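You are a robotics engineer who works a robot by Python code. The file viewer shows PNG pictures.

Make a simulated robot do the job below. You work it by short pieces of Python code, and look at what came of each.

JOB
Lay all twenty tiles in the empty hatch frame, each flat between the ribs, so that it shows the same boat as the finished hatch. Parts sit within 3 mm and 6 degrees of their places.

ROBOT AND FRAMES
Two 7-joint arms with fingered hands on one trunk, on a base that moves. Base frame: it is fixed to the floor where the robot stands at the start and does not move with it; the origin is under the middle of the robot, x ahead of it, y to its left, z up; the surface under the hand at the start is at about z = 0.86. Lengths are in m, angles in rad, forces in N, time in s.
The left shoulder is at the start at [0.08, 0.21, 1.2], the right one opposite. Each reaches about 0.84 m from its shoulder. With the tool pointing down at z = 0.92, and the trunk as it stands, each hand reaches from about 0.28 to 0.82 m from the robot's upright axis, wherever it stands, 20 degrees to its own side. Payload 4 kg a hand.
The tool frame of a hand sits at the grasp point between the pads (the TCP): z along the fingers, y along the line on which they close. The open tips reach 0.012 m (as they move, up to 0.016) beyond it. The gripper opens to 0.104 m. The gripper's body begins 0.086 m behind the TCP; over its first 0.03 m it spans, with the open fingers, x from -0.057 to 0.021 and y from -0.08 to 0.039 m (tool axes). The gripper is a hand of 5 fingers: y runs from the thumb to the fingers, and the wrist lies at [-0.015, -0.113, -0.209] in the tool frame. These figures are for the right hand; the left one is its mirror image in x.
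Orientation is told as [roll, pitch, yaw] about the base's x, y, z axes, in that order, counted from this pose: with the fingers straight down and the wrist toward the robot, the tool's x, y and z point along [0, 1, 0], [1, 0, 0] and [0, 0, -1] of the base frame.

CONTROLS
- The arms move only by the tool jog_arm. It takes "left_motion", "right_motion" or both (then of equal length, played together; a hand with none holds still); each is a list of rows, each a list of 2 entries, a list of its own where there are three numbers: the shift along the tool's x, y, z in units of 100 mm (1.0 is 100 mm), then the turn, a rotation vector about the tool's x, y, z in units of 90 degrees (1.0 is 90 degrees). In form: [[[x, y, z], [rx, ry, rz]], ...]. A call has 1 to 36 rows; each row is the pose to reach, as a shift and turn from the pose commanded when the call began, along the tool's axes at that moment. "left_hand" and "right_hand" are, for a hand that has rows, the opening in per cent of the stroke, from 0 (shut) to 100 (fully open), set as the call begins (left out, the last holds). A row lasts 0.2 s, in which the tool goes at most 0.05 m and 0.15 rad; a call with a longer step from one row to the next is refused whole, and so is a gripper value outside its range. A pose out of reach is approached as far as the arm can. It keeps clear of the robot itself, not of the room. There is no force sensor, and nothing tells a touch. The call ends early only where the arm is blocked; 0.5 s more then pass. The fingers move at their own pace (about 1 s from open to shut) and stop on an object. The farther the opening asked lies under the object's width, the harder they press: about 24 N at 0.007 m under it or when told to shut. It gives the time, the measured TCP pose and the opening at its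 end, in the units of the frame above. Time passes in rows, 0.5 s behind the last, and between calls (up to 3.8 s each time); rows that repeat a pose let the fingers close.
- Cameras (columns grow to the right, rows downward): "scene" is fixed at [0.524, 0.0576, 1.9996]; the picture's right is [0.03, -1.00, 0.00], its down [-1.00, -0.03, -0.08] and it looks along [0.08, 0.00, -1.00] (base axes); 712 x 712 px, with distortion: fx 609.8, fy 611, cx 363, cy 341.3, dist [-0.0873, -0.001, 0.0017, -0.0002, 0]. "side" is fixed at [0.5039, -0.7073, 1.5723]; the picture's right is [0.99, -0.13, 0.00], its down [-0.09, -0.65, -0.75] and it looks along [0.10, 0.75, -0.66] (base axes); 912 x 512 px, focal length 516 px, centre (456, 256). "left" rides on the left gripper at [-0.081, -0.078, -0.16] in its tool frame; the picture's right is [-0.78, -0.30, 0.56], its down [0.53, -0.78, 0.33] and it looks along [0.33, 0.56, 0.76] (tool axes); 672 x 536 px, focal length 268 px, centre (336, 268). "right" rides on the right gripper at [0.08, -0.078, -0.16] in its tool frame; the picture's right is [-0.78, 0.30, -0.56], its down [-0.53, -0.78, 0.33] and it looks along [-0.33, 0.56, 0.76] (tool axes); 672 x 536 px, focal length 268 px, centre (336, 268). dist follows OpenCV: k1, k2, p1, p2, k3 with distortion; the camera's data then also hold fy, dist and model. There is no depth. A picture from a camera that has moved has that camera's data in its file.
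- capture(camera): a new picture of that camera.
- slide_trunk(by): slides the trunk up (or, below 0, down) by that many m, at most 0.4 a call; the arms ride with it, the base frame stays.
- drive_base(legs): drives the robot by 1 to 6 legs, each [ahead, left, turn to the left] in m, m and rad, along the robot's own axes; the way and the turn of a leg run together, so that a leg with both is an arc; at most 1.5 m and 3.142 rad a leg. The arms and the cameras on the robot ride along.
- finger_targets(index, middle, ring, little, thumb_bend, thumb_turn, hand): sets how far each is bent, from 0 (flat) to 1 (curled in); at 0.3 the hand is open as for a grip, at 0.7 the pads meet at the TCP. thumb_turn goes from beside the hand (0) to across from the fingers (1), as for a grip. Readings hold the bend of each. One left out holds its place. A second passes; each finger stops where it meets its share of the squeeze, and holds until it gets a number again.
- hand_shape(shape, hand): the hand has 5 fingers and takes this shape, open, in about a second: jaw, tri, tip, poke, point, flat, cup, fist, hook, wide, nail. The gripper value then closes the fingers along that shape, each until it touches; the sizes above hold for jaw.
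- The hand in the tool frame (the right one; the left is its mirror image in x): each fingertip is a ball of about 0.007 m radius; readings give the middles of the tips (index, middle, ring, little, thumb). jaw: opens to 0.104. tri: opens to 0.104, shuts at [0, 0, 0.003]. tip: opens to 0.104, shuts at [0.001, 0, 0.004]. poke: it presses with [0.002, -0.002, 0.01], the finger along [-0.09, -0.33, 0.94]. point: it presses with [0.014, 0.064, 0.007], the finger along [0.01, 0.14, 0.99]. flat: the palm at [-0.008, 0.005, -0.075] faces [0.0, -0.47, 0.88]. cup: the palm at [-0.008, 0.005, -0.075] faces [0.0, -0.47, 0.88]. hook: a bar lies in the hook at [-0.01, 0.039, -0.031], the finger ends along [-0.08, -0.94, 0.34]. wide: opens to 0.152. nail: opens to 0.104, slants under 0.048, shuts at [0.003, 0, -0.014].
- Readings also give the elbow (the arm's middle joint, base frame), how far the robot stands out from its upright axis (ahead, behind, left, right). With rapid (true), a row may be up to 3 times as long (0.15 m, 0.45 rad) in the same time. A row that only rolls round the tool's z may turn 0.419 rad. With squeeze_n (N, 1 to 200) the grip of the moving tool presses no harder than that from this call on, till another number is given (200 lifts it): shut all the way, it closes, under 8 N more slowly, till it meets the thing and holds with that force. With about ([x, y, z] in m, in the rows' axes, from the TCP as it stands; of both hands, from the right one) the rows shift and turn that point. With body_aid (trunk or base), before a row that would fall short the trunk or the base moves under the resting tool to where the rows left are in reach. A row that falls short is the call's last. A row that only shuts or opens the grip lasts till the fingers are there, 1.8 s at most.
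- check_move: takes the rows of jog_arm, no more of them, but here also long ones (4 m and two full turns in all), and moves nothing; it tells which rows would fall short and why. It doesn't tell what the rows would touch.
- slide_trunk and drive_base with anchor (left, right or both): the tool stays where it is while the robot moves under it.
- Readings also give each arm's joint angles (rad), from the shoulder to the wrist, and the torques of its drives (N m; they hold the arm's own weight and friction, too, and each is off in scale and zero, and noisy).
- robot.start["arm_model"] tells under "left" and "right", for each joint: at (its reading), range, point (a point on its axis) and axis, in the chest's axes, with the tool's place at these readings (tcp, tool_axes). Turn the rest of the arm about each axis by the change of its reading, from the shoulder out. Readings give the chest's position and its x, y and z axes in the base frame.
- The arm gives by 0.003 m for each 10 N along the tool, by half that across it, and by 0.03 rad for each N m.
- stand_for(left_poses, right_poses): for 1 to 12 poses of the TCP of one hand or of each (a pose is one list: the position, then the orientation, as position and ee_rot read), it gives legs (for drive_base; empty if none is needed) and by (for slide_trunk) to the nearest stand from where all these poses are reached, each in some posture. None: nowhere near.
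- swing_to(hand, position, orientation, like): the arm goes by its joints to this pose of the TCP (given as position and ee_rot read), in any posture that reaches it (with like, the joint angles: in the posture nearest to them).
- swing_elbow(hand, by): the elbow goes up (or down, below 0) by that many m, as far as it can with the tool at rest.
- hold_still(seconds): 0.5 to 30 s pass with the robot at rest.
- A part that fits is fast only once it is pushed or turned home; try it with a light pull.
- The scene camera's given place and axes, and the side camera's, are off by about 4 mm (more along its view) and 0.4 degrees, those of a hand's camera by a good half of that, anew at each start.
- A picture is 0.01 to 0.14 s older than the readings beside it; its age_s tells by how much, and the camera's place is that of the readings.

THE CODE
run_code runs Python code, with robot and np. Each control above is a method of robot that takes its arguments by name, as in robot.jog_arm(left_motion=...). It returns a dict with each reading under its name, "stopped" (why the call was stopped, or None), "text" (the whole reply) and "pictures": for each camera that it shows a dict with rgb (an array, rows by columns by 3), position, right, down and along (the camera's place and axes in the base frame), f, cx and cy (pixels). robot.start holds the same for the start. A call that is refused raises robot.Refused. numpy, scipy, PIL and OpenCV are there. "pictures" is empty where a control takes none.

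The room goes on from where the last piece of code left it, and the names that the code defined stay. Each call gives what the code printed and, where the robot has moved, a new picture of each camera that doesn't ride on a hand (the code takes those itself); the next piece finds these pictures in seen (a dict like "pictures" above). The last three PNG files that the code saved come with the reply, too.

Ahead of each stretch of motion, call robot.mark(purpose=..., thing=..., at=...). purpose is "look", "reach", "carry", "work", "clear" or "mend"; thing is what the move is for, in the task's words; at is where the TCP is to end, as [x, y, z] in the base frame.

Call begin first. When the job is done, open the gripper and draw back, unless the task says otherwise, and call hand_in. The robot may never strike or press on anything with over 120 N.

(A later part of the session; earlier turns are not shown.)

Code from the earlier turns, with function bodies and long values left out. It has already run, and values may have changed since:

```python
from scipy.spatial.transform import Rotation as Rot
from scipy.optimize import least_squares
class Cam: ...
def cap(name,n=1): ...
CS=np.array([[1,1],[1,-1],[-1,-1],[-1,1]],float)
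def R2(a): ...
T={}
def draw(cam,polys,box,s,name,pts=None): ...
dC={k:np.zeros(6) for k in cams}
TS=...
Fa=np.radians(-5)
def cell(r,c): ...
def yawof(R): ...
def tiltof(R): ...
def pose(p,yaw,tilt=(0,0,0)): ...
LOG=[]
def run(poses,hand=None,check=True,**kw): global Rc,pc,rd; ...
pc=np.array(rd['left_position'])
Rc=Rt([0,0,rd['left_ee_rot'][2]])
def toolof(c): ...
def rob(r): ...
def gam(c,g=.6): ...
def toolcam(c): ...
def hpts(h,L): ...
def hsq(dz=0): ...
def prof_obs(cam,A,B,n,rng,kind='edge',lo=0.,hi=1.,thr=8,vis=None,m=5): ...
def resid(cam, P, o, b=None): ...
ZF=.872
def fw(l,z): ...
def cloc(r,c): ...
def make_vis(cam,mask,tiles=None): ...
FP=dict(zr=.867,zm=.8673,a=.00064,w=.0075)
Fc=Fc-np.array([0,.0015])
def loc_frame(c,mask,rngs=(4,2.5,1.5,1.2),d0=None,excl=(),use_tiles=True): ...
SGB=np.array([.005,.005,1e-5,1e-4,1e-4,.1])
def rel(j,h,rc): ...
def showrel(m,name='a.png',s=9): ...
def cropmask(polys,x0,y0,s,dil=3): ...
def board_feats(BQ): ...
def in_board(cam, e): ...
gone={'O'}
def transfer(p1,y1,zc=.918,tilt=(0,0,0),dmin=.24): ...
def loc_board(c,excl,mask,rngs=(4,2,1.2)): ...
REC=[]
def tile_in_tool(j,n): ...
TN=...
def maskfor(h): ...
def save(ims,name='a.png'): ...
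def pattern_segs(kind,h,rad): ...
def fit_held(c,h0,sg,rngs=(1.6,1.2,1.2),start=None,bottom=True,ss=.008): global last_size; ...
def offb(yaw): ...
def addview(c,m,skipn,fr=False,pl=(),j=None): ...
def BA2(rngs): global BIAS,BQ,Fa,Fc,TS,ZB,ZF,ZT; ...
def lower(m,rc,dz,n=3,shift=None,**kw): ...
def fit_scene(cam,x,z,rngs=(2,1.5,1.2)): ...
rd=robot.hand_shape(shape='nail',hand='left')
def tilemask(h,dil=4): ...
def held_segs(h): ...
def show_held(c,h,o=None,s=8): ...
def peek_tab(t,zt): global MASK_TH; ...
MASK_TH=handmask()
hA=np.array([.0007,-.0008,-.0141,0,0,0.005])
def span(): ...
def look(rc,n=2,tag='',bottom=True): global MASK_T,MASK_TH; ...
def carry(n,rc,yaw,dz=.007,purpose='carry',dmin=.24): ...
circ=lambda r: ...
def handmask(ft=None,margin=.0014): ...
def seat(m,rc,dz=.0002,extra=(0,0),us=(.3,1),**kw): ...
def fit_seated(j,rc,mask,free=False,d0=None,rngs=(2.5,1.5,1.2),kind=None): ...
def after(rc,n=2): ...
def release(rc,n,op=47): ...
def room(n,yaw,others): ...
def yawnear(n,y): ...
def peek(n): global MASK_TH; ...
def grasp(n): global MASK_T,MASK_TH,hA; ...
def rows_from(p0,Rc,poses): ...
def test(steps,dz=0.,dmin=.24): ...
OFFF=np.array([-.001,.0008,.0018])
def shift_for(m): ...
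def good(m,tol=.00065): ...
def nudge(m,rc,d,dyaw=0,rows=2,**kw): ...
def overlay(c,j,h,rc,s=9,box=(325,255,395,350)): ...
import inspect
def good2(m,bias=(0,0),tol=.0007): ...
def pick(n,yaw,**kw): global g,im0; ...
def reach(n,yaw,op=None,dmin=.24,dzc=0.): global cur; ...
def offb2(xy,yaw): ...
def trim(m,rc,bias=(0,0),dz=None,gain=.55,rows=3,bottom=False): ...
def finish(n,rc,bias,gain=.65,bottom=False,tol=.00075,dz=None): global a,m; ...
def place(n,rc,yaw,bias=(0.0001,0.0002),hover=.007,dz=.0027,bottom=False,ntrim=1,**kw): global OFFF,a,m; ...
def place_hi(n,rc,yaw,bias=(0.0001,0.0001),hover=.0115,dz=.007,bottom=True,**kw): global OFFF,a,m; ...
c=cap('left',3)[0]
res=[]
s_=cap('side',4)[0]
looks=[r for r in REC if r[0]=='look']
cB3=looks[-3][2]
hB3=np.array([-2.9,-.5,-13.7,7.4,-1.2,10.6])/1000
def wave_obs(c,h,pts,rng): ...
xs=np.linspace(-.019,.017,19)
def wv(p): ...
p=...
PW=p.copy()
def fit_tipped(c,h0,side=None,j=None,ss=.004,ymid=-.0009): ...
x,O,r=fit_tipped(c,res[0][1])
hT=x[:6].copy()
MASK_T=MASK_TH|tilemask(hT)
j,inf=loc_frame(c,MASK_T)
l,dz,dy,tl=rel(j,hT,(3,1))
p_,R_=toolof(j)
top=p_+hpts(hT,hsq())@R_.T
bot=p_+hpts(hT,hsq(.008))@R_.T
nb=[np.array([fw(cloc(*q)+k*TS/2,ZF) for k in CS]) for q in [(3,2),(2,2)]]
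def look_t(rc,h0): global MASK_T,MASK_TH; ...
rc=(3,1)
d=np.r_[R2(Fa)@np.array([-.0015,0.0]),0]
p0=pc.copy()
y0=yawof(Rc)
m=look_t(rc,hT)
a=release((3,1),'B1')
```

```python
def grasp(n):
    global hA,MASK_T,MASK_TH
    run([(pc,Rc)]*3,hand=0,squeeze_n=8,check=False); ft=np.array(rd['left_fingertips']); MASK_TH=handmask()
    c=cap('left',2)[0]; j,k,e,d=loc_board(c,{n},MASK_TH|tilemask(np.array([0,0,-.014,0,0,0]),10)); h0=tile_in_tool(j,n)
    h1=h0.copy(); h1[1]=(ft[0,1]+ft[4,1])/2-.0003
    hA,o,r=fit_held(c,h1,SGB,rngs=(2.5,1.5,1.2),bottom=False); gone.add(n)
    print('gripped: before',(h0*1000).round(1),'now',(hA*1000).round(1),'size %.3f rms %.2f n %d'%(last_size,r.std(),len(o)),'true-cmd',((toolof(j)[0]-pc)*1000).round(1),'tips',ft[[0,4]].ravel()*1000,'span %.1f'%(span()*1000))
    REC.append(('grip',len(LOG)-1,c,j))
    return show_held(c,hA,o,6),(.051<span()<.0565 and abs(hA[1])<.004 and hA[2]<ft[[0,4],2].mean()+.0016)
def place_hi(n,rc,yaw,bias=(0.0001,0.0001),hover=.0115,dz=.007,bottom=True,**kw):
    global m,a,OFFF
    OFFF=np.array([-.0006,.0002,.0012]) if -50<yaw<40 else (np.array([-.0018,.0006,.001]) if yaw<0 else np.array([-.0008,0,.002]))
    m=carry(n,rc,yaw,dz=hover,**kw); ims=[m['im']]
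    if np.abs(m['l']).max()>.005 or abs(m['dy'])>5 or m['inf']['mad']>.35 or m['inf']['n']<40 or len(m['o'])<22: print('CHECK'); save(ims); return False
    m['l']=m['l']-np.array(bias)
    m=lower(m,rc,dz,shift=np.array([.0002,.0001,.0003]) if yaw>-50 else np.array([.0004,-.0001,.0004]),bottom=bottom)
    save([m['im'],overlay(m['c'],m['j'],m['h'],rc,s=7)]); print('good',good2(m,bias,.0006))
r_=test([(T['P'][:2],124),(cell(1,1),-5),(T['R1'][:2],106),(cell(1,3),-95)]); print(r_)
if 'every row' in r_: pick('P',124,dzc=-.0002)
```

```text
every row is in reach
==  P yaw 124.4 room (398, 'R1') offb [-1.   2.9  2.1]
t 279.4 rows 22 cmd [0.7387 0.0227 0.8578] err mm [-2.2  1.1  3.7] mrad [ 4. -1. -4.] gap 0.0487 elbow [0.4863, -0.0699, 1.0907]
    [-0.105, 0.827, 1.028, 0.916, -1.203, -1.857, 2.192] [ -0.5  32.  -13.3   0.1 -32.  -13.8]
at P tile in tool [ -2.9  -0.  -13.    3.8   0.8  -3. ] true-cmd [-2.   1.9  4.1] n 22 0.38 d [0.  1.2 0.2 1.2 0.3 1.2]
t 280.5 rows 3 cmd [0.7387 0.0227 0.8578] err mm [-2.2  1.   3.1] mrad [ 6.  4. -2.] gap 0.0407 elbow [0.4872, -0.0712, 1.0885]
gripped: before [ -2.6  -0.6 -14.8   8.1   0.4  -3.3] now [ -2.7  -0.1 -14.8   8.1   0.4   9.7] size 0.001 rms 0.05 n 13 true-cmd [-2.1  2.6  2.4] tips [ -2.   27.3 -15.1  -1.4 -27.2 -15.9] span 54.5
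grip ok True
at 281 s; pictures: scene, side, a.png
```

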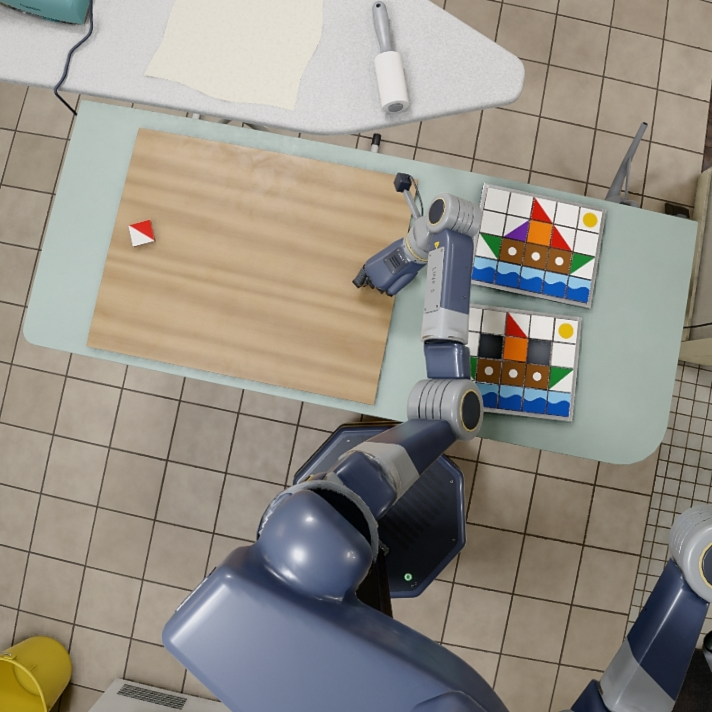

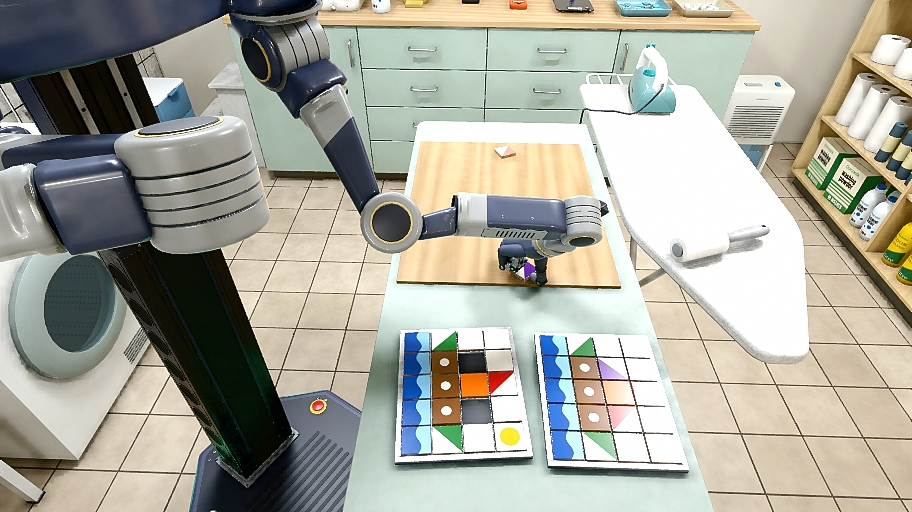

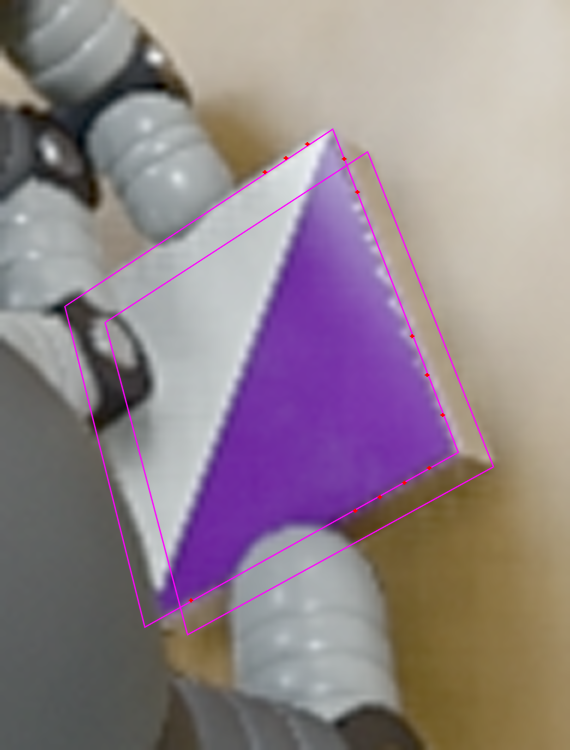

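```python
place_hi('P',(1,1),-5,hover=.012,dz=.0076)
```

```text
t 285.1 rows 22 cmd [ 0.6032 -0.1808  0.8721] err mm [-2.3  0.1  1.1] mrad [-3.  6. -1.] gap 0.0384 elbow [0.3418, 0.0935, 0.9984]
   span 53.5 [-1.007, 0.082, 0.681, 1.724, -0.571, -1.403, 0.944] [ -2.4  25.8 -14.2  -1.2 -27.7 -15.7]
 held [ -3.3  -0.6 -14.5  14.2  -0.3   5.5] size -0.001 rms 0.17 n 28 | frame n 148 mad 0.27 true-cmd [-0.  -0.1  1.3] | off [ 0.02 -0.96] dz 11.9 yaw 0.08 tilt [0.1 1. ]
t 286.0 rows 3 cmd [ 0.6032 -0.1798  0.8676] err mm [-1.7  0.2  0.5] mrad [-3.  6.  0.] gap 0.0384 elbow [0.3391, 0.0984, 1.0011]
 held [ -3.3  -0.6 -14.5  12.1  -0.1   6. ] size -0.001 rms 0.10 n 27 | frame n 146 mad 0.27 true-cmd [-0.2  0.2  0.5] | off [-0.2   0.34] dz 6.5 yaw 0.09 tilt [0.  0.9]
   asked [-0.   0.9 -4.6] got [-0.2  1.3 -5.4] [-1.007, 0.073, 0.681, 1.714, -0.567, -1.391, 0.958]
good True
at 286 s; pictures: scene, side, a.png
```

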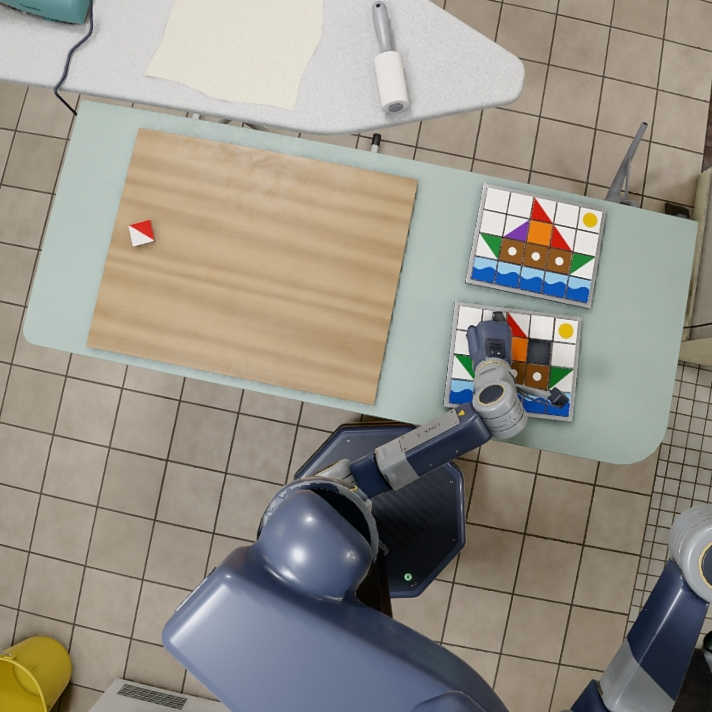

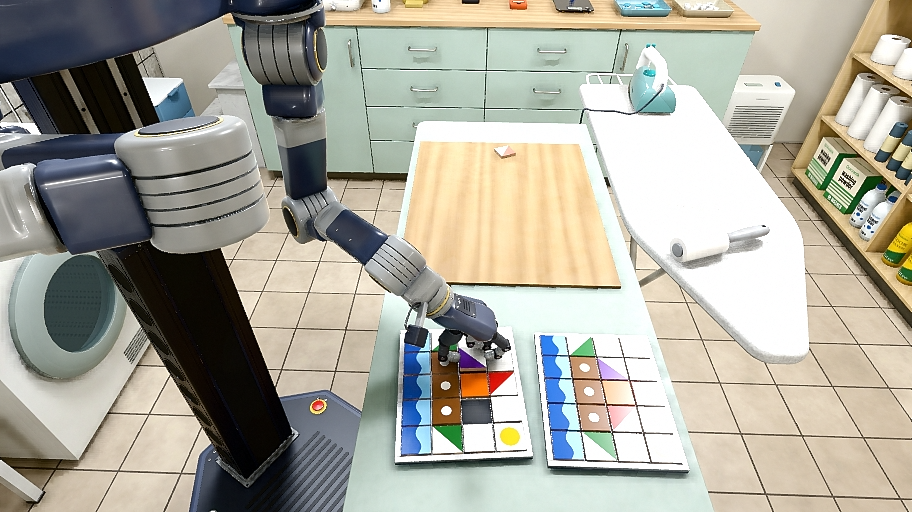

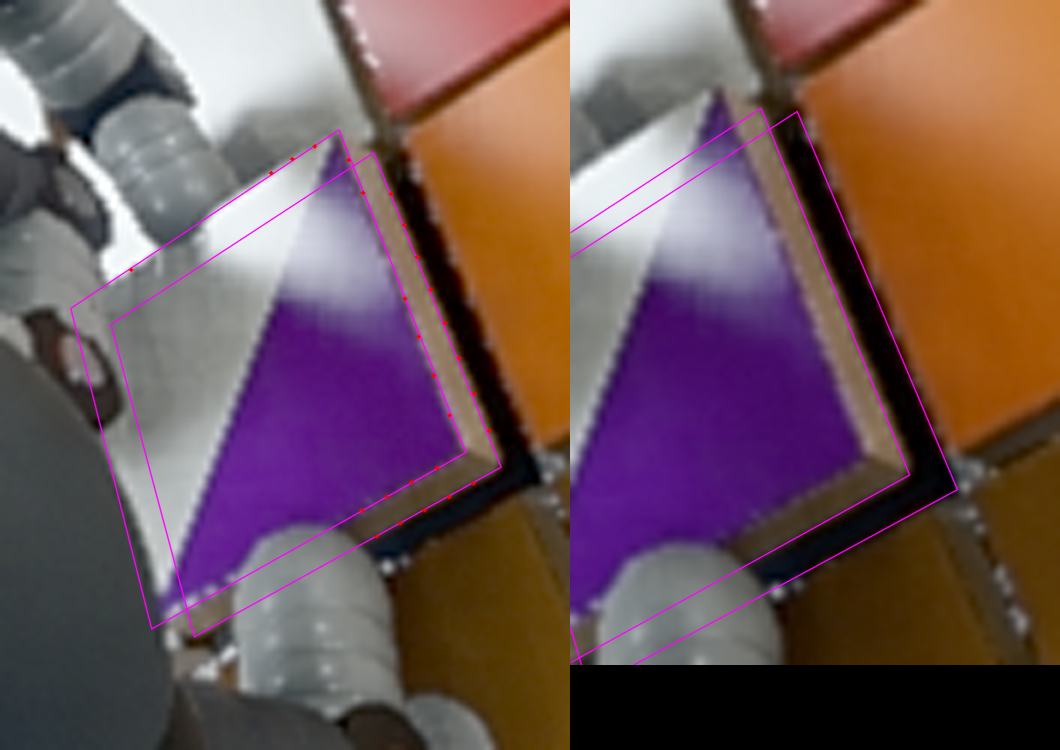

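```python
a=release((1,1),'P'); save([a['im'],a['raw']])
```

```text
t 287.2 rows 1 cmd [ 0.6032 -0.1798  0.8676] err mm [-1.5  1.3  0.9] mrad [-5.  5.  0.] gap 0.0486 elbow [0.3391, 0.0984, 1.0011]
   tips [ -0.8  31.  -13.5  -0.1 -32.3 -13.7]
seated fit: off [ 1.01 -0.76] yaw 2.71 size -0.001 rms 0.34 n 31 | free: off [ 1.44 -1.18] dz -0.83 tilt [-6.  -1.3] rms 0.31 | frame 149 0.30 [-0.1 -0.2  1.3]
at 287 s; pictures: scene, side, a.png
```

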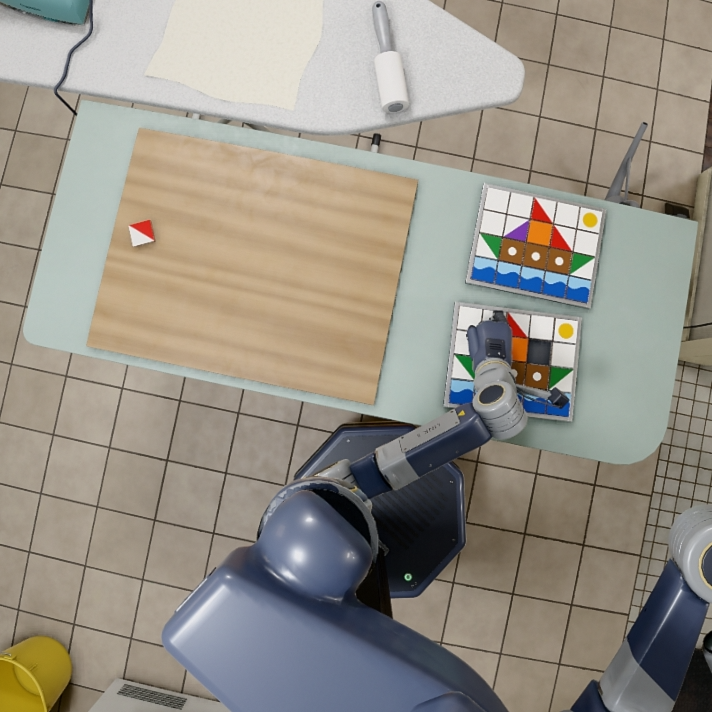

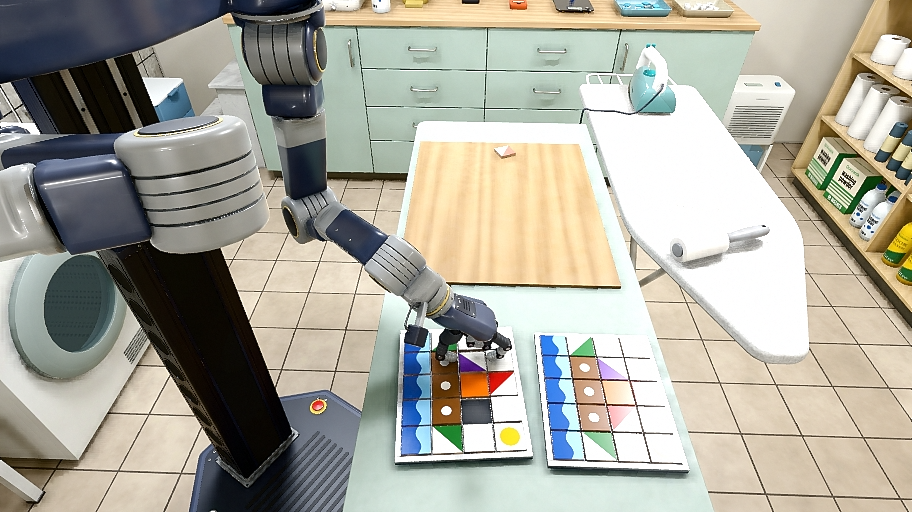

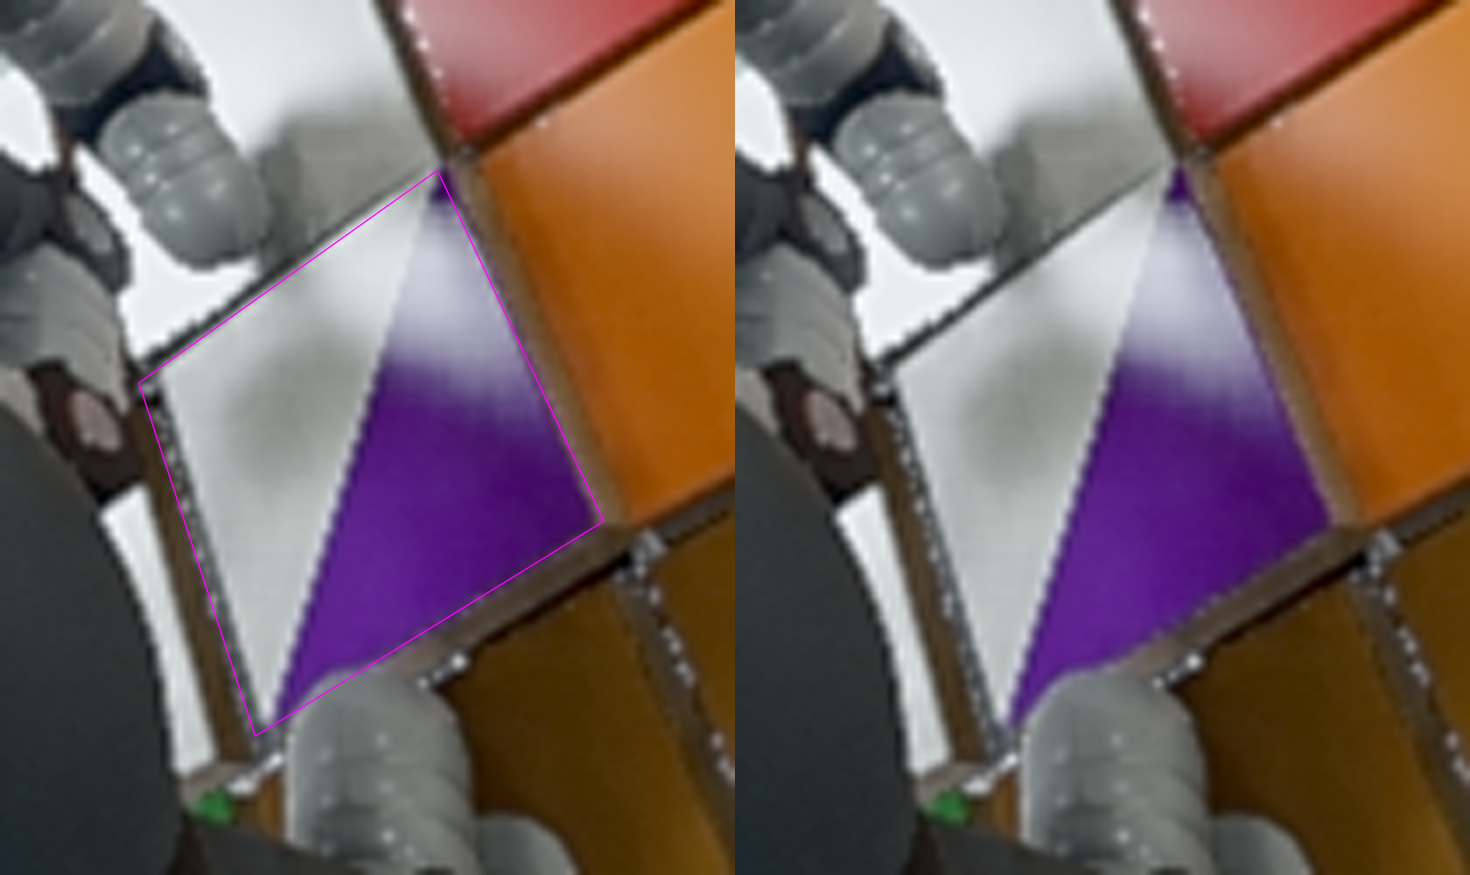

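```python
def fit_free(j,rc,mask,x0,diag=None,rngs=(2.5,1.6,1.2),side=None,bottom=False):
    cam=j.moved(dC['left']); x=np.r_[x0]
    vis=(lambda P,uv:~mask[uv[...,1].astype(int),uv[...,0].astype(int)])
    def W(y,L):
        q=(L*[1+y[6],1+y[6],1])@Rot.from_rotvec([y[4],y[5],y[2]]).as_matrix().T+np.r_[cloc(*rc)+y[:2],ZF+y[3]]
        return np.c_[Fc+q[:,:2]@R2(Fa).T,q[:,2]]
    Q=np.c_[np.array(CS)*TS/2,np.zeros(4)]; sg=np.array([.01,.01,.2,.01,.3,.3,.002])
    segs=[(Q[e]+(Q[(e+1)%4]-Q[e])*.05,Q[e]+(Q[(e+1)%4]-Q[e])*.95,10) for e in range(4)]
    if diag is not None: d=np.r_[diag,0]*TS/2*.85; segs.append((-d,d,10))
    for rng in rngs:
        O=[];L=[]
        for a_,b_,n in segs:
            A,B=W(x,np.array([a_,b_])); o=prof_obs(cam,A,B,n,rng,thr=7,vis=vis); O.append(o); L.append(a_+(b_-a_)*o[:,:1])
        O=np.vstack(O);L=np.vstack(L); w=np.minimum(1,O[:,6]/25)
        s=least_squares(lambda y:np.r_[rob(resid(cam,W(y,L),O)/.25)*w*.8,(y-[0,0,0,0,0,0,-.001])/sg],x,x_scale=1e-3); x=s.x
    r=resid(cam,W(x,L),O); Qb=Q+[0,0,-.008]
    loc=lambda P:np.c_[((P[:,:2]-Fc)@R2(Fa)-cloc(*rc))*1000,(P[:,2]-FP['zr'])*1000].round(1)
    print('off',(x[:2]*1000).round(2),'yaw %.2f dz %.2f'%(np.degrees(x[2]),x[3]*1000),'tilt',np.degrees(x[4:6]).round(1),'size %.3f rms %.2f n %d'%(x[6],r.std(),len(O)))
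    print('  top',loc(W(x,Q)).tolist(),'\n  bottom',loc(W(x,Qb)).tolist())
    return x,O,W(x,Q),W(x,Qb)
mask=handmask(); c=cap('left',4)[0]; j,inf=loc_frame(c,mask,excl={(1,1)}); print(inf['n'],inf['mad'])
for x0 in ([.001,-.002,.02,.0015,-.08,0,0],[.0005,-.003,.0,.002,-.1,0,0]):
    xP,O,Qt,Qb=fit_free(j,(1,1),mask,np.array(x0),diag=(1,-1) if False else (1,-1))
s_=cap('side',4)[0]
save([draw(gam(j.moved(dC['left']),.7),[Qt,Qb],(300,255,390,365),8,None,pts=O[:,1:3]),draw(gam(s_.moved(dC['side']),.8),[Qt],(448,335,498,405),12,None)])
save([draw(gam(s_,.8),[],(440,335,520,405),12,None)],'c.png')
```

```text
148 0.29773641438075454
off [ 1.45 -1.14] yaw -0.13 dz -0.67 tilt [-6.5 -1.1] size -0.001 rms 0.31 n 45
  top [[22.8, 20.0, 2.3], [22.7, -22.3, 7.1], [-19.9, -22.3, 6.3], [-19.8, 20.1, 1.5]] 
  bottom [[23.0, 19.1, -5.6], [22.8, -23.2, -0.8], [-19.8, -23.2, -1.6], [-19.6, 19.2, -6.4]]
off [ 1.45 -1.14] yaw -0.13 dz -0.67 tilt [-6.5 -1.1] size -0.001 rms 0.31 n 45
  top [[22.8, 20.0, 2.3], [22.7, -22.3, 7.1], [-19.9, -22.3, 6.3], [-19.8, 20.1, 1.5]] 
  bottom [[23.0, 19.1, -5.6], [22.8, -23.2, -0.8], [-19.8, -23.2, -1.6], [-19.6, 19.2, -6.4]]
at 287 s; pictures: a.png, c.png
```

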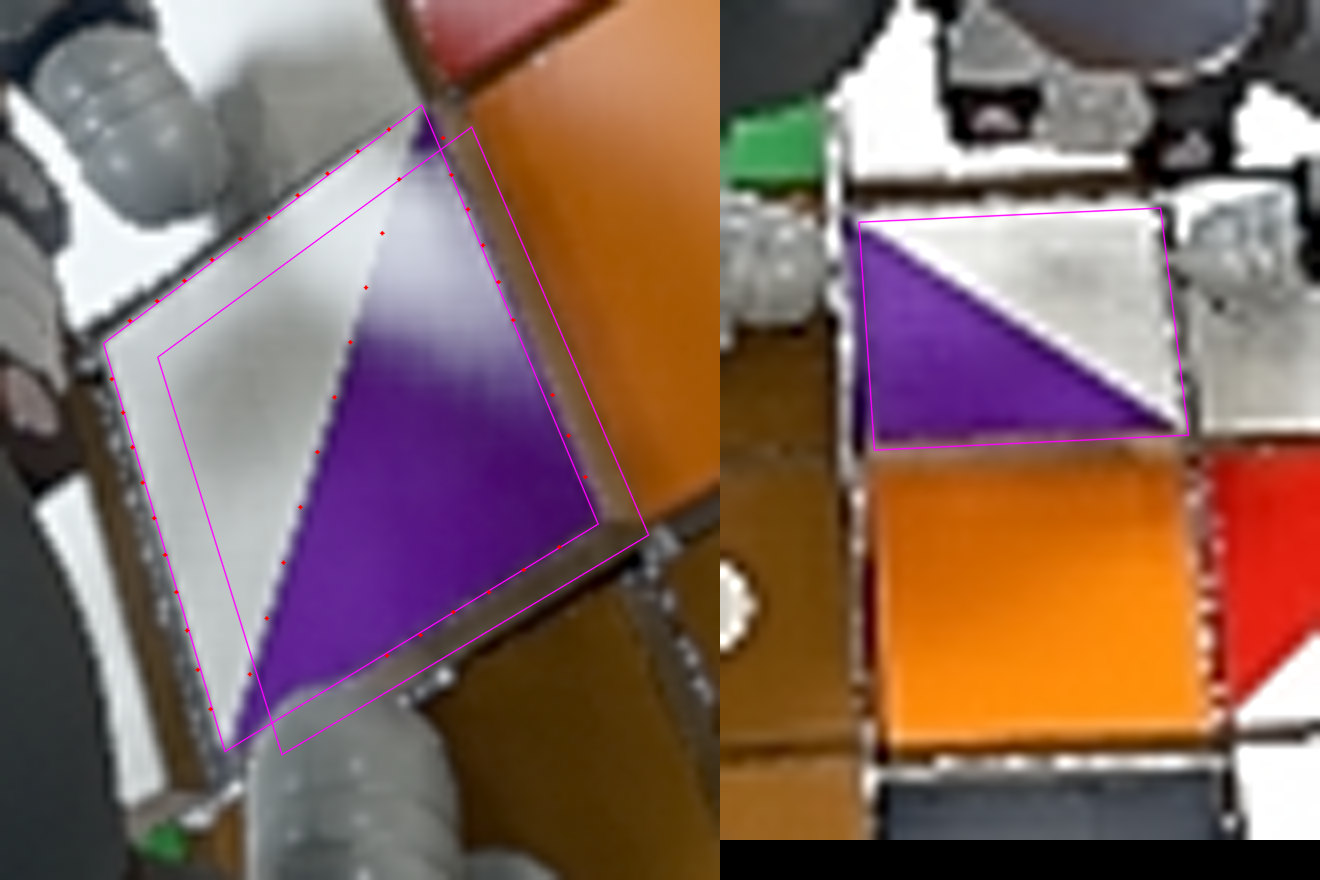

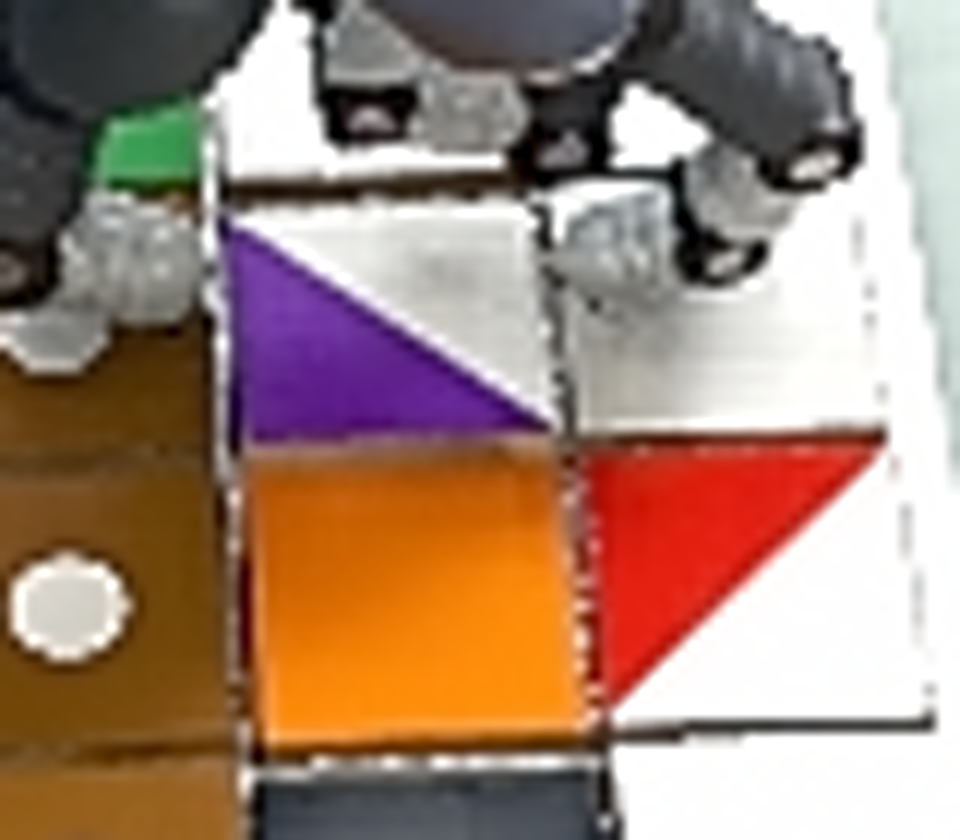

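```python
def fit_rest(j,rc,mask,x0,diag,rngs=(1.6,1.2,1.2)):
    cam=j.moved(dC['left']); x=np.r_[x0]; vis=(lambda P,uv:~mask[uv[...,1].astype(int),uv[...,0].astype(int)])
    def W(y,L):
        q=(L*[1+y[6],1+y[6],1])@Rot.from_rotvec([y[4],y[5],y[2]]).as_matrix().T+np.r_[cloc(*rc)+y[:2],ZF+y[3]]
        return np.c_[Fc+q[:,:2]@R2(Fa).T,q[:,2]]
    Q=np.c_[np.array(CS)*TS/2,np.zeros(4)]; Qb=Q+[0,0,-.008]
    segs=[(Q[e]+(Q[(e+1)%4]-Q[e])*.05,Q[e]+(Q[(e+1)%4]-Q[e])*.95,10) for e in range(4)]; d=np.r_[diag,0]*TS/2*.85; segs.append((-d,d,10))
    for rng in rngs:
        O=[];L=[]
        for a_,b_,n in segs:
            A,B=W(x,np.array([a_,b_])); o=prof_obs(cam,A,B,n,rng,thr=7,vis=vis); O.append(o); L.append(a_+(b_-a_)*o[:,:1])
        O=np.vstack(O);L=np.vstack(L); w=np.minimum(1,O[:,6]/25)
        s=least_squares(lambda y:np.r_[rob(resid(cam,W(y,L),O)/.25)*w*.8,y[6]/.02,(W(y,Qb)[[0,3],2]-(ZF-.008-.0004))/.0002],x,x_scale=1e-3); x=s.x
    r=resid(cam,W(x,L),O); loc=lambda P:np.c_[((P[:,:2]-Fc)@R2(Fa)-cloc(*rc))*1000,(P[:,2]-FP['zr'])*1000].round(1)
    print('off',(x[:2]*1000).round(2),'yaw %.2f dz %.2f'%(np.degrees(x[2]),x[3]*1000),'tilt',np.degrees(x[4:6]).round(1),'size %.3f rms %.2f n %d'%(x[6],r.std(),len(O)))
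    print('  top',loc(W(x,Q)).tolist(),'\n  bottom',loc(W(x,Qb)).tolist()); return x,O,W(x,Q),W(x,Qb)
x0=xP.copy(); x0[:2]+=[-.0013,-.0014]; x0[3]+=.0025
xR,O,Qt,Qb=fit_rest(j,(1,1),mask,x0,(1,-1))
p_,R_=toolof(j); tips=p_+np.array(rd['left_fingertips'])@R_.T
loc=lambda P,rc=(1,1):np.c_[((P[:,:2]-Fc)@R2(Fa)-cloc(*rc))*1000,(P[:,2]-FP['zr'])*1000].round(1)
print('tips',loc(tips).tolist()); print('tcp',loc(p_[None]))
for q,k in [((1,2),'O'),((0,1),'W'),((2,1),'H')]:
    xf,Of,rf,Qf=fit_seated(j,q,mask,True,kind=k); print(q,(xf[:2]*1000).round(2),round(xf[3]*1000,2),np.degrees(xf[4:6]).round(1),rf.std().round(2),len(Of))
save([draw(gam(j.moved(dC['left']),.7),[Qt,Qb],(300,255,390,365),8,None),draw(gam(s_.moved(dC['side']),.8),[Qt],(448,335,498,405),12,None)])
```

```text
off [ 0.04 -2.46] yaw -0.01 dz 2.08 tilt [-6.9 -0.3] size -0.012 rms 0.31 n 45
  top [[21.1, 18.5, 4.7], [21.1, -23.4, 9.7], [-21.1, -23.4, 9.5], [-21.0, 18.5, 4.4]] 
  bottom [[21.2, 17.5, -3.3], [21.2, -24.4, 1.8], [-21.0, -24.4, 1.6], [-21.0, 17.5, -3.5]]
tips [[31.6, 2.8, 14.2], [-1.2, 11.7, 59.7], [-3.9, 29.0, 66.6], [-4.9, 40.4, 71.8], [-31.7, 3.0, 14.5]]
tcp [[0.5 3.3 0.8]]
(1, 2) [ 0.93 -0.63] -1.47 [ 0.5 -0.8] 0.18 40
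(0, 1) [-0.46  0.37] -0.24 [ 1.9 -1.1] 0.34 24
(2, 1) [-0.44 -0.8 ] 1.64 [-0.1 -0.3] 0.37 25
at 287 s; pictures: a.png
```

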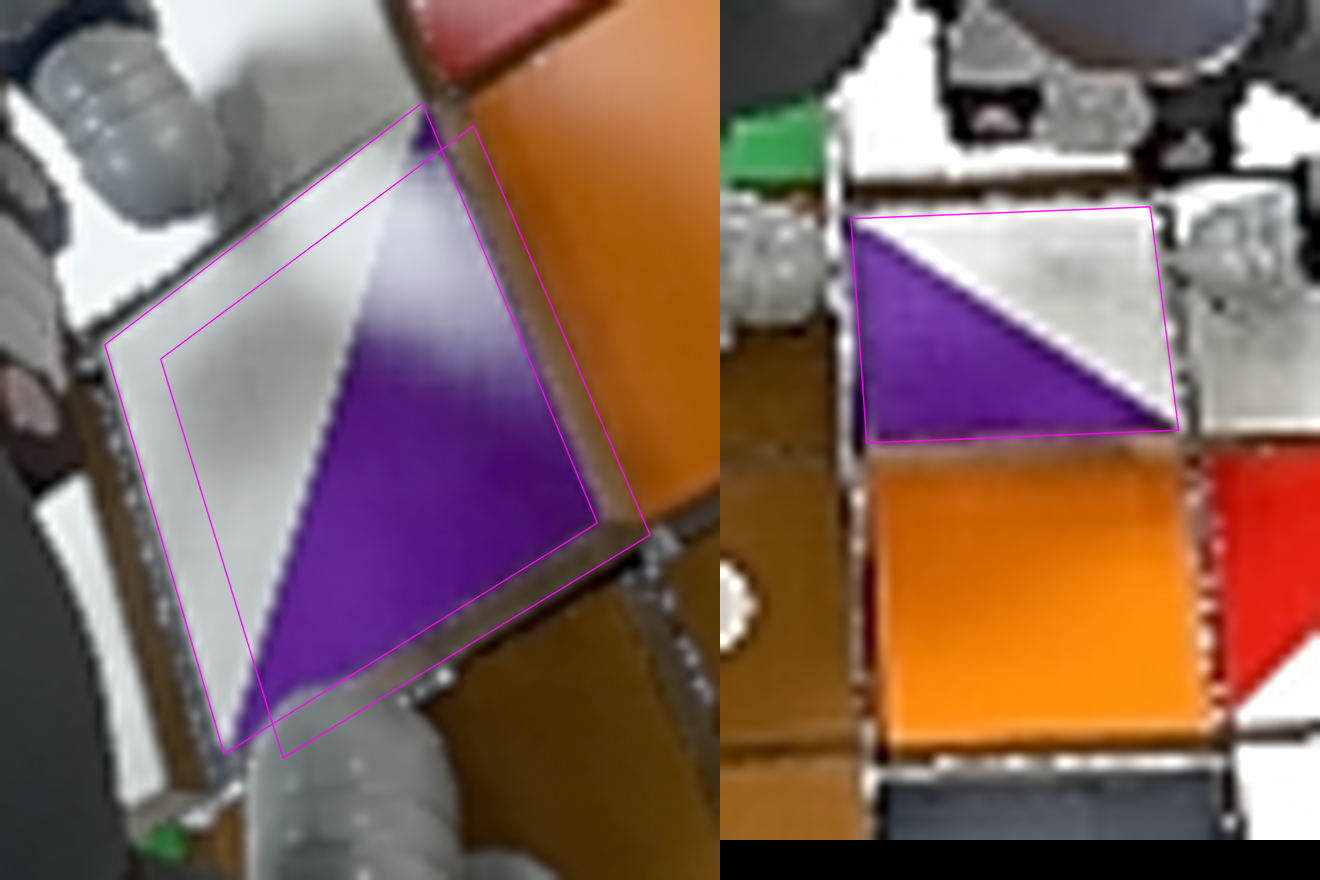

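```python
def where(rc=(1,1)):
    mask=handmask(); c=cap('left',3)[0]; j,inf=loc_frame(c,mask,excl={(1,1)}); p_,R_=toolof(j); tips=p_+np.array(rd['left_fingertips'])[[0,4]]@R_.T
    print('tips',loc(tips,rc).tolist(),'frame',inf['n'],'%.2f'%inf['mad'],'true-cmd',((p_-pc)*1000).round(1),np.array(rd['left_fingertips'])[[0,4]].ravel()*1000); return c,j,mask,loc(tips,rc)
d=np.r_[R2(Fa)@np.array([0,-.0365]),0]; p0=pc.copy(); y0=yawof(Rc); t0=tiltof(Rc)
robot.mark(purpose='mend',thing=TN['P'],at=(p0+d).tolist())
run([pose(p0+d*u+[0,0,z],y0,t0) for u,z in [(.05,.002),(.4,.003),(.85,.0025),(1,.0015)]])
c,j,mask,tp=where()
if tp[:,1].max()<-31:
    run([(pc,Rc)],hand=18,check=False); c,j,mask,tp=where()
save([draw(gam(c,.7),[],(260,245,395,390),6,None)])
```

```text
t 288.5 rows 4 cmd [ 0.6001 -0.2162  0.8691] err mm [-4.7  1.   2.2] mrad [-3.  6.  1.] gap 0.0486 elbow [0.3309, 0.0591, 1.0059]
tips [[29.6, -32.9, 16.0], [-33.7, -32.8, 16.5]] frame 146 0.30 true-cmd [-2.   0.9  1.7] [ -0.8  31.  -13.5  -0.1 -32.3 -13.7]
t 290.0 rows 1 cmd [ 0.6001 -0.2162  0.8691] err mm [-3.8  1.   1.2] mrad [-5.  6.  1.] gap 0.0177 elbow [0.3319, 0.0589, 1.0021]
tips [[13.6, -34.8, 16.3], [-19.2, -34.2, 17.7]] frame 100 0.24 true-cmd [-2.   1.2  1.7] [ -2.9  15.  -13.7  -2.1 -17.8 -14.9]
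at 290 s; pictures: scene, side, a.png
```

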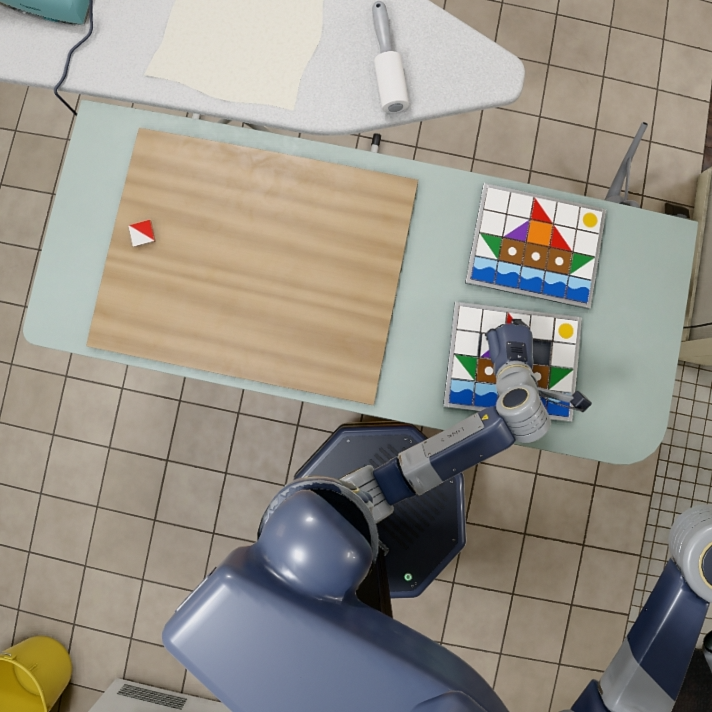

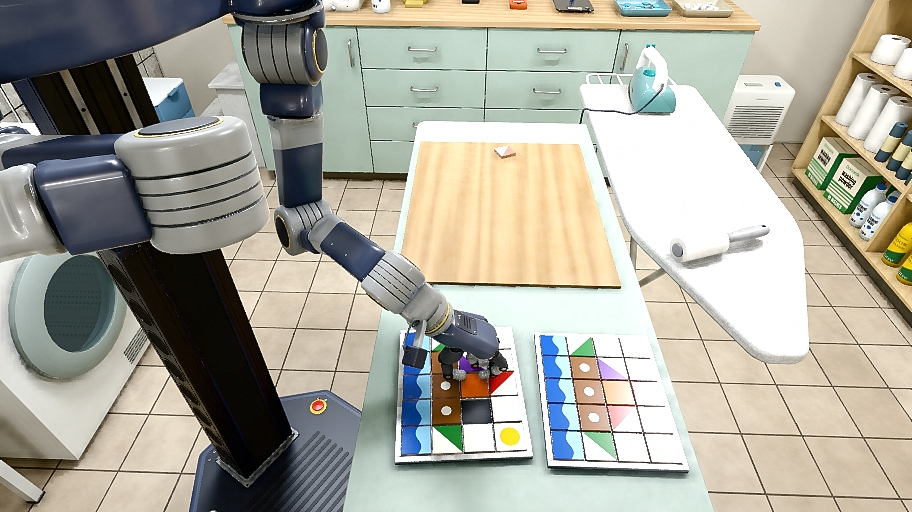

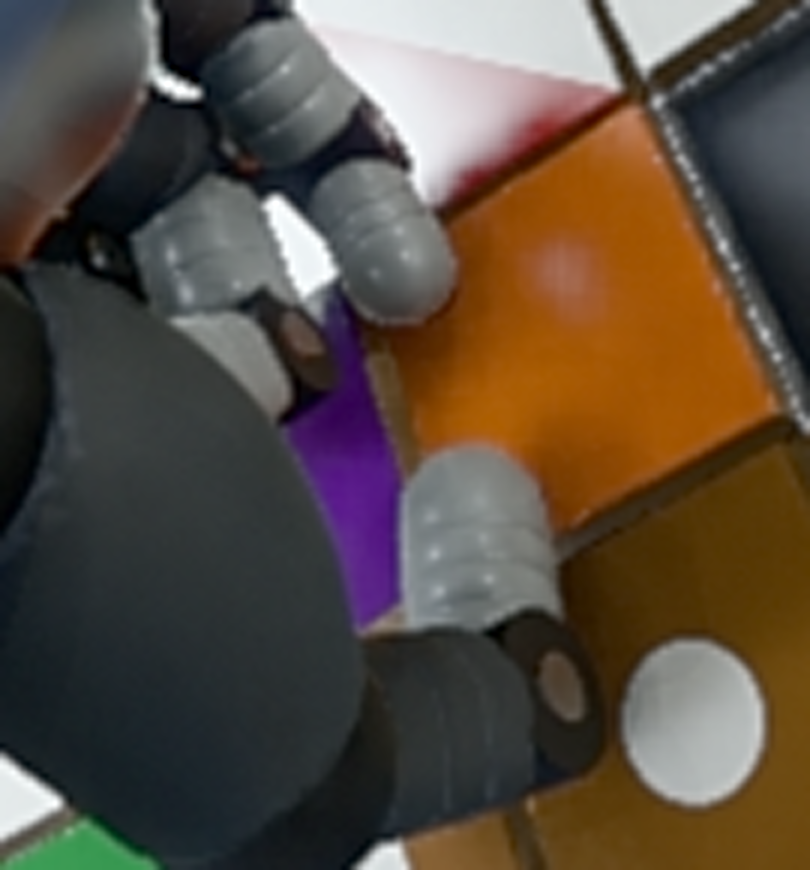

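```python
p0=pc.copy(); F_=lambda x,y,z:pose(p0+np.r_[R2(Fa)@np.array([x,y]),z]/1000,y0,t0)
robot.mark(purpose='mend',thing=TN['P'],at=F_(2.5,11,-3.2)[0].tolist())
run([F_(1.5,.8,-2),F_(2.5,2.5,-3.2),F_(2.5,5.5,-3.2),F_(2.5,8.5,-3.2),F_(2.5,10.5,-3.2)],check=False)
c,j,mask,tp=where()
s_=cap('side',4)[0]
save([draw(gam(c,.7),[],(280,245,395,390),6,None),draw(gam(s_,.8),[],(445,335,505,405),12,None)])
```

```text
t 291.4 rows 5 cmd [ 0.6035 -0.206   0.8659] err mm [-4.2  0.8  1. ] mrad [-5.  0. -2.] gap 0.0186 elbow [0.334, 0.0682, 1.0018]
tips [[17.9, -25.6, 12.8], [-15.9, -24.9, 14.2]] frame 125 0.27 true-cmd [-1.3 -0.   1.5] [ -3.   16.  -13.5  -2.1 -17.8 -14.9]
at 291 s; pictures: scene, side, a.png
```

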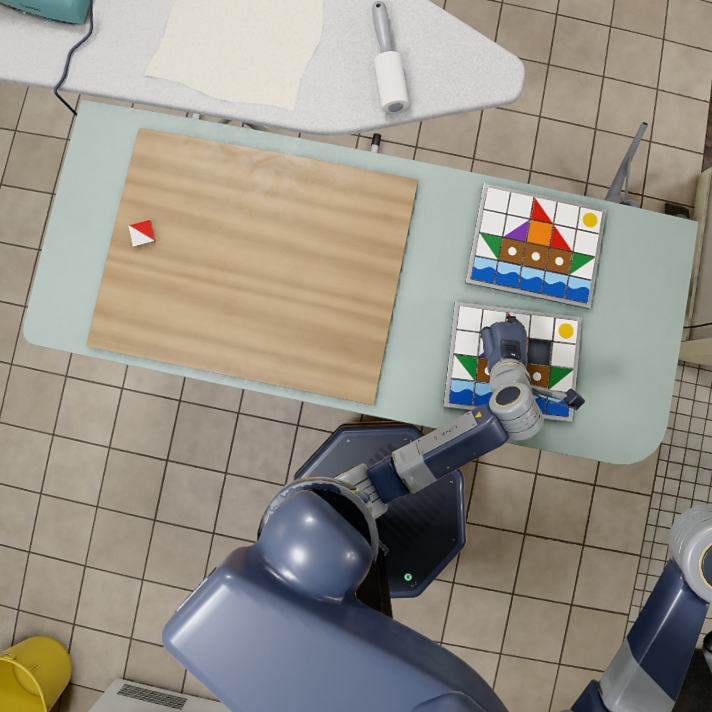

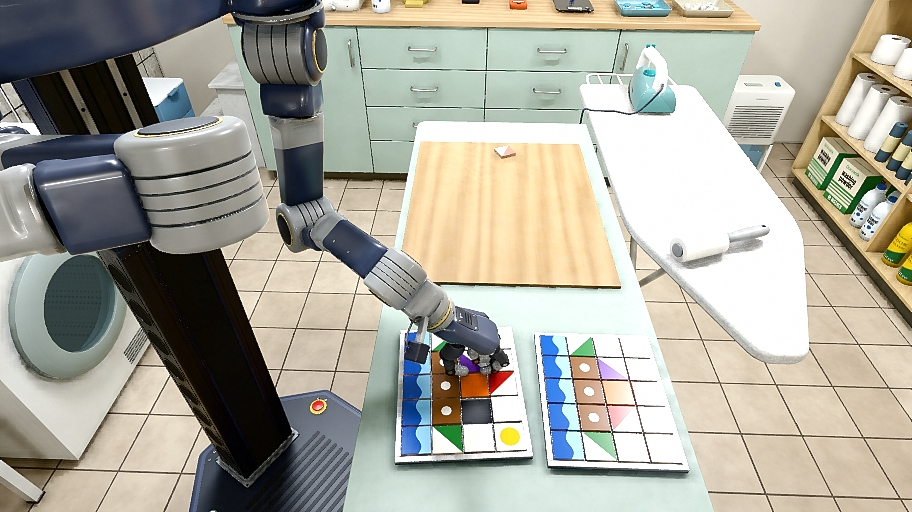

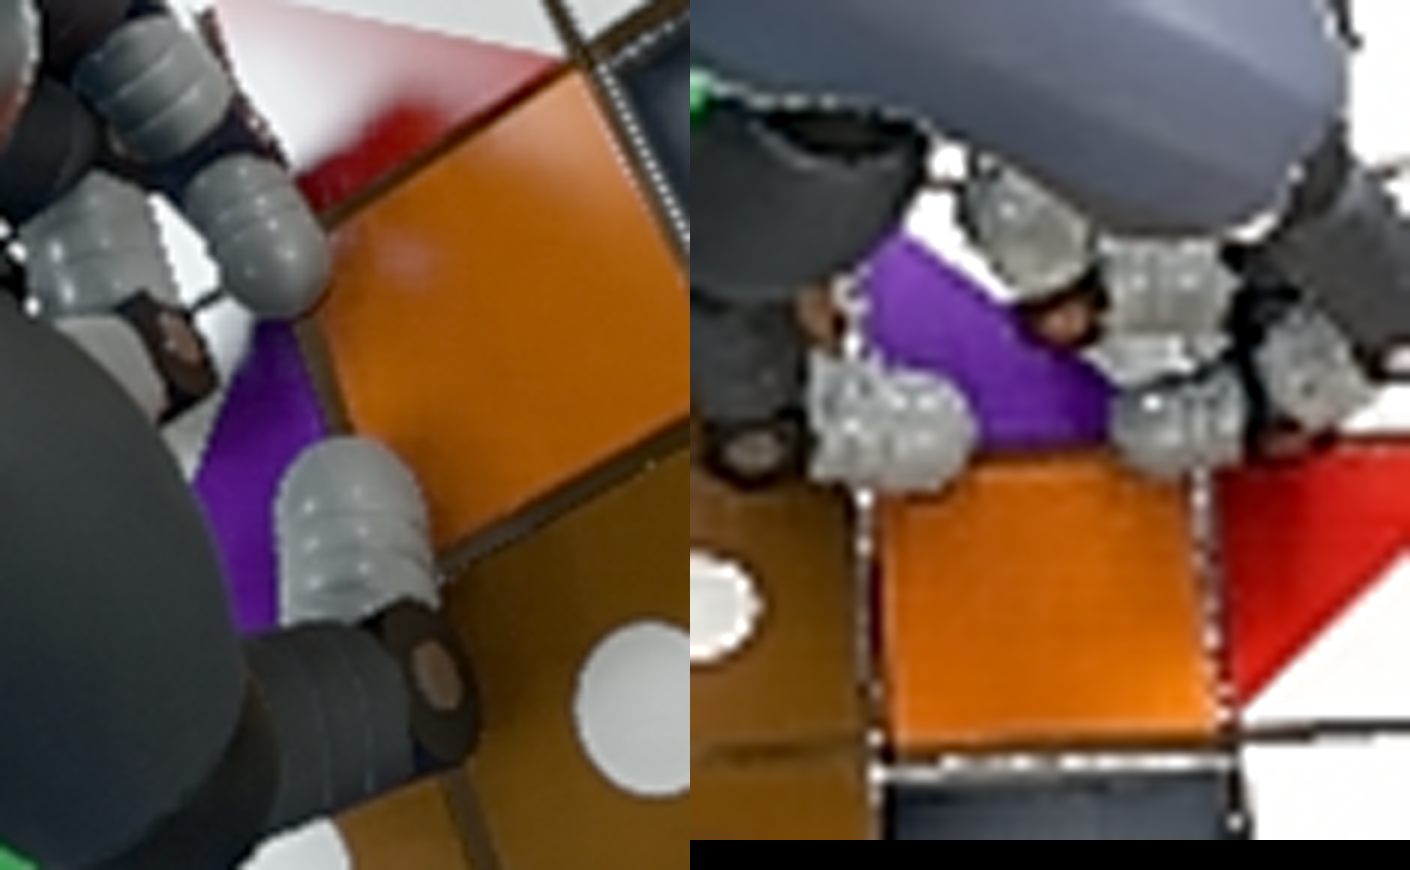

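```python
Qs=np.array([fw(cloc(1,1)+k*TS/2,ZF) for k in CS]); Qo=np.array([fw(cloc(1,2)+k*TS/2,ZF) for k in CS])
cam=gam(j.moved(dC['left']),.7)
save([draw(cam,[Qs,Qo,Qs[[1,3]]],(295,270,365,365),9,None),draw(cam,[Qt,Qt[[1,3]]],(295,270,365,365),9,None)])
cs=gam(s_.moved(dC['side']),.8)
save([draw(cs,[Qs,Qo,Qs[[1,3]]],(450,345,495,400),14,None),draw(cs,[Qt,Qt[[1,3]]],(450,345,495,400),14,None)],'b.png')
xP2,O,Q2,Qb2=fit_free(j,(1,1),mask,np.array([0,0,0,0,0,0,0.]),diag=(1,-1))
```

```text
off [ 0.58 -0.24] yaw 0.22 dz 0.25 tilt [ 0.  -0.3] size -0.001 rms 0.04 n 4
  top [[21.8, 21.2, 5.4], [22.0, -21.5, 5.4], [-20.7, -21.6, 5.1], [-20.8, 21.0, 5.1]] 
  bottom [[21.9, 21.2, -2.6], [22.0, -21.5, -2.6], [-20.6, -21.6, -2.9], [-20.8, 21.0, -2.9]]
at 291 s; pictures: a.png, b.png
```

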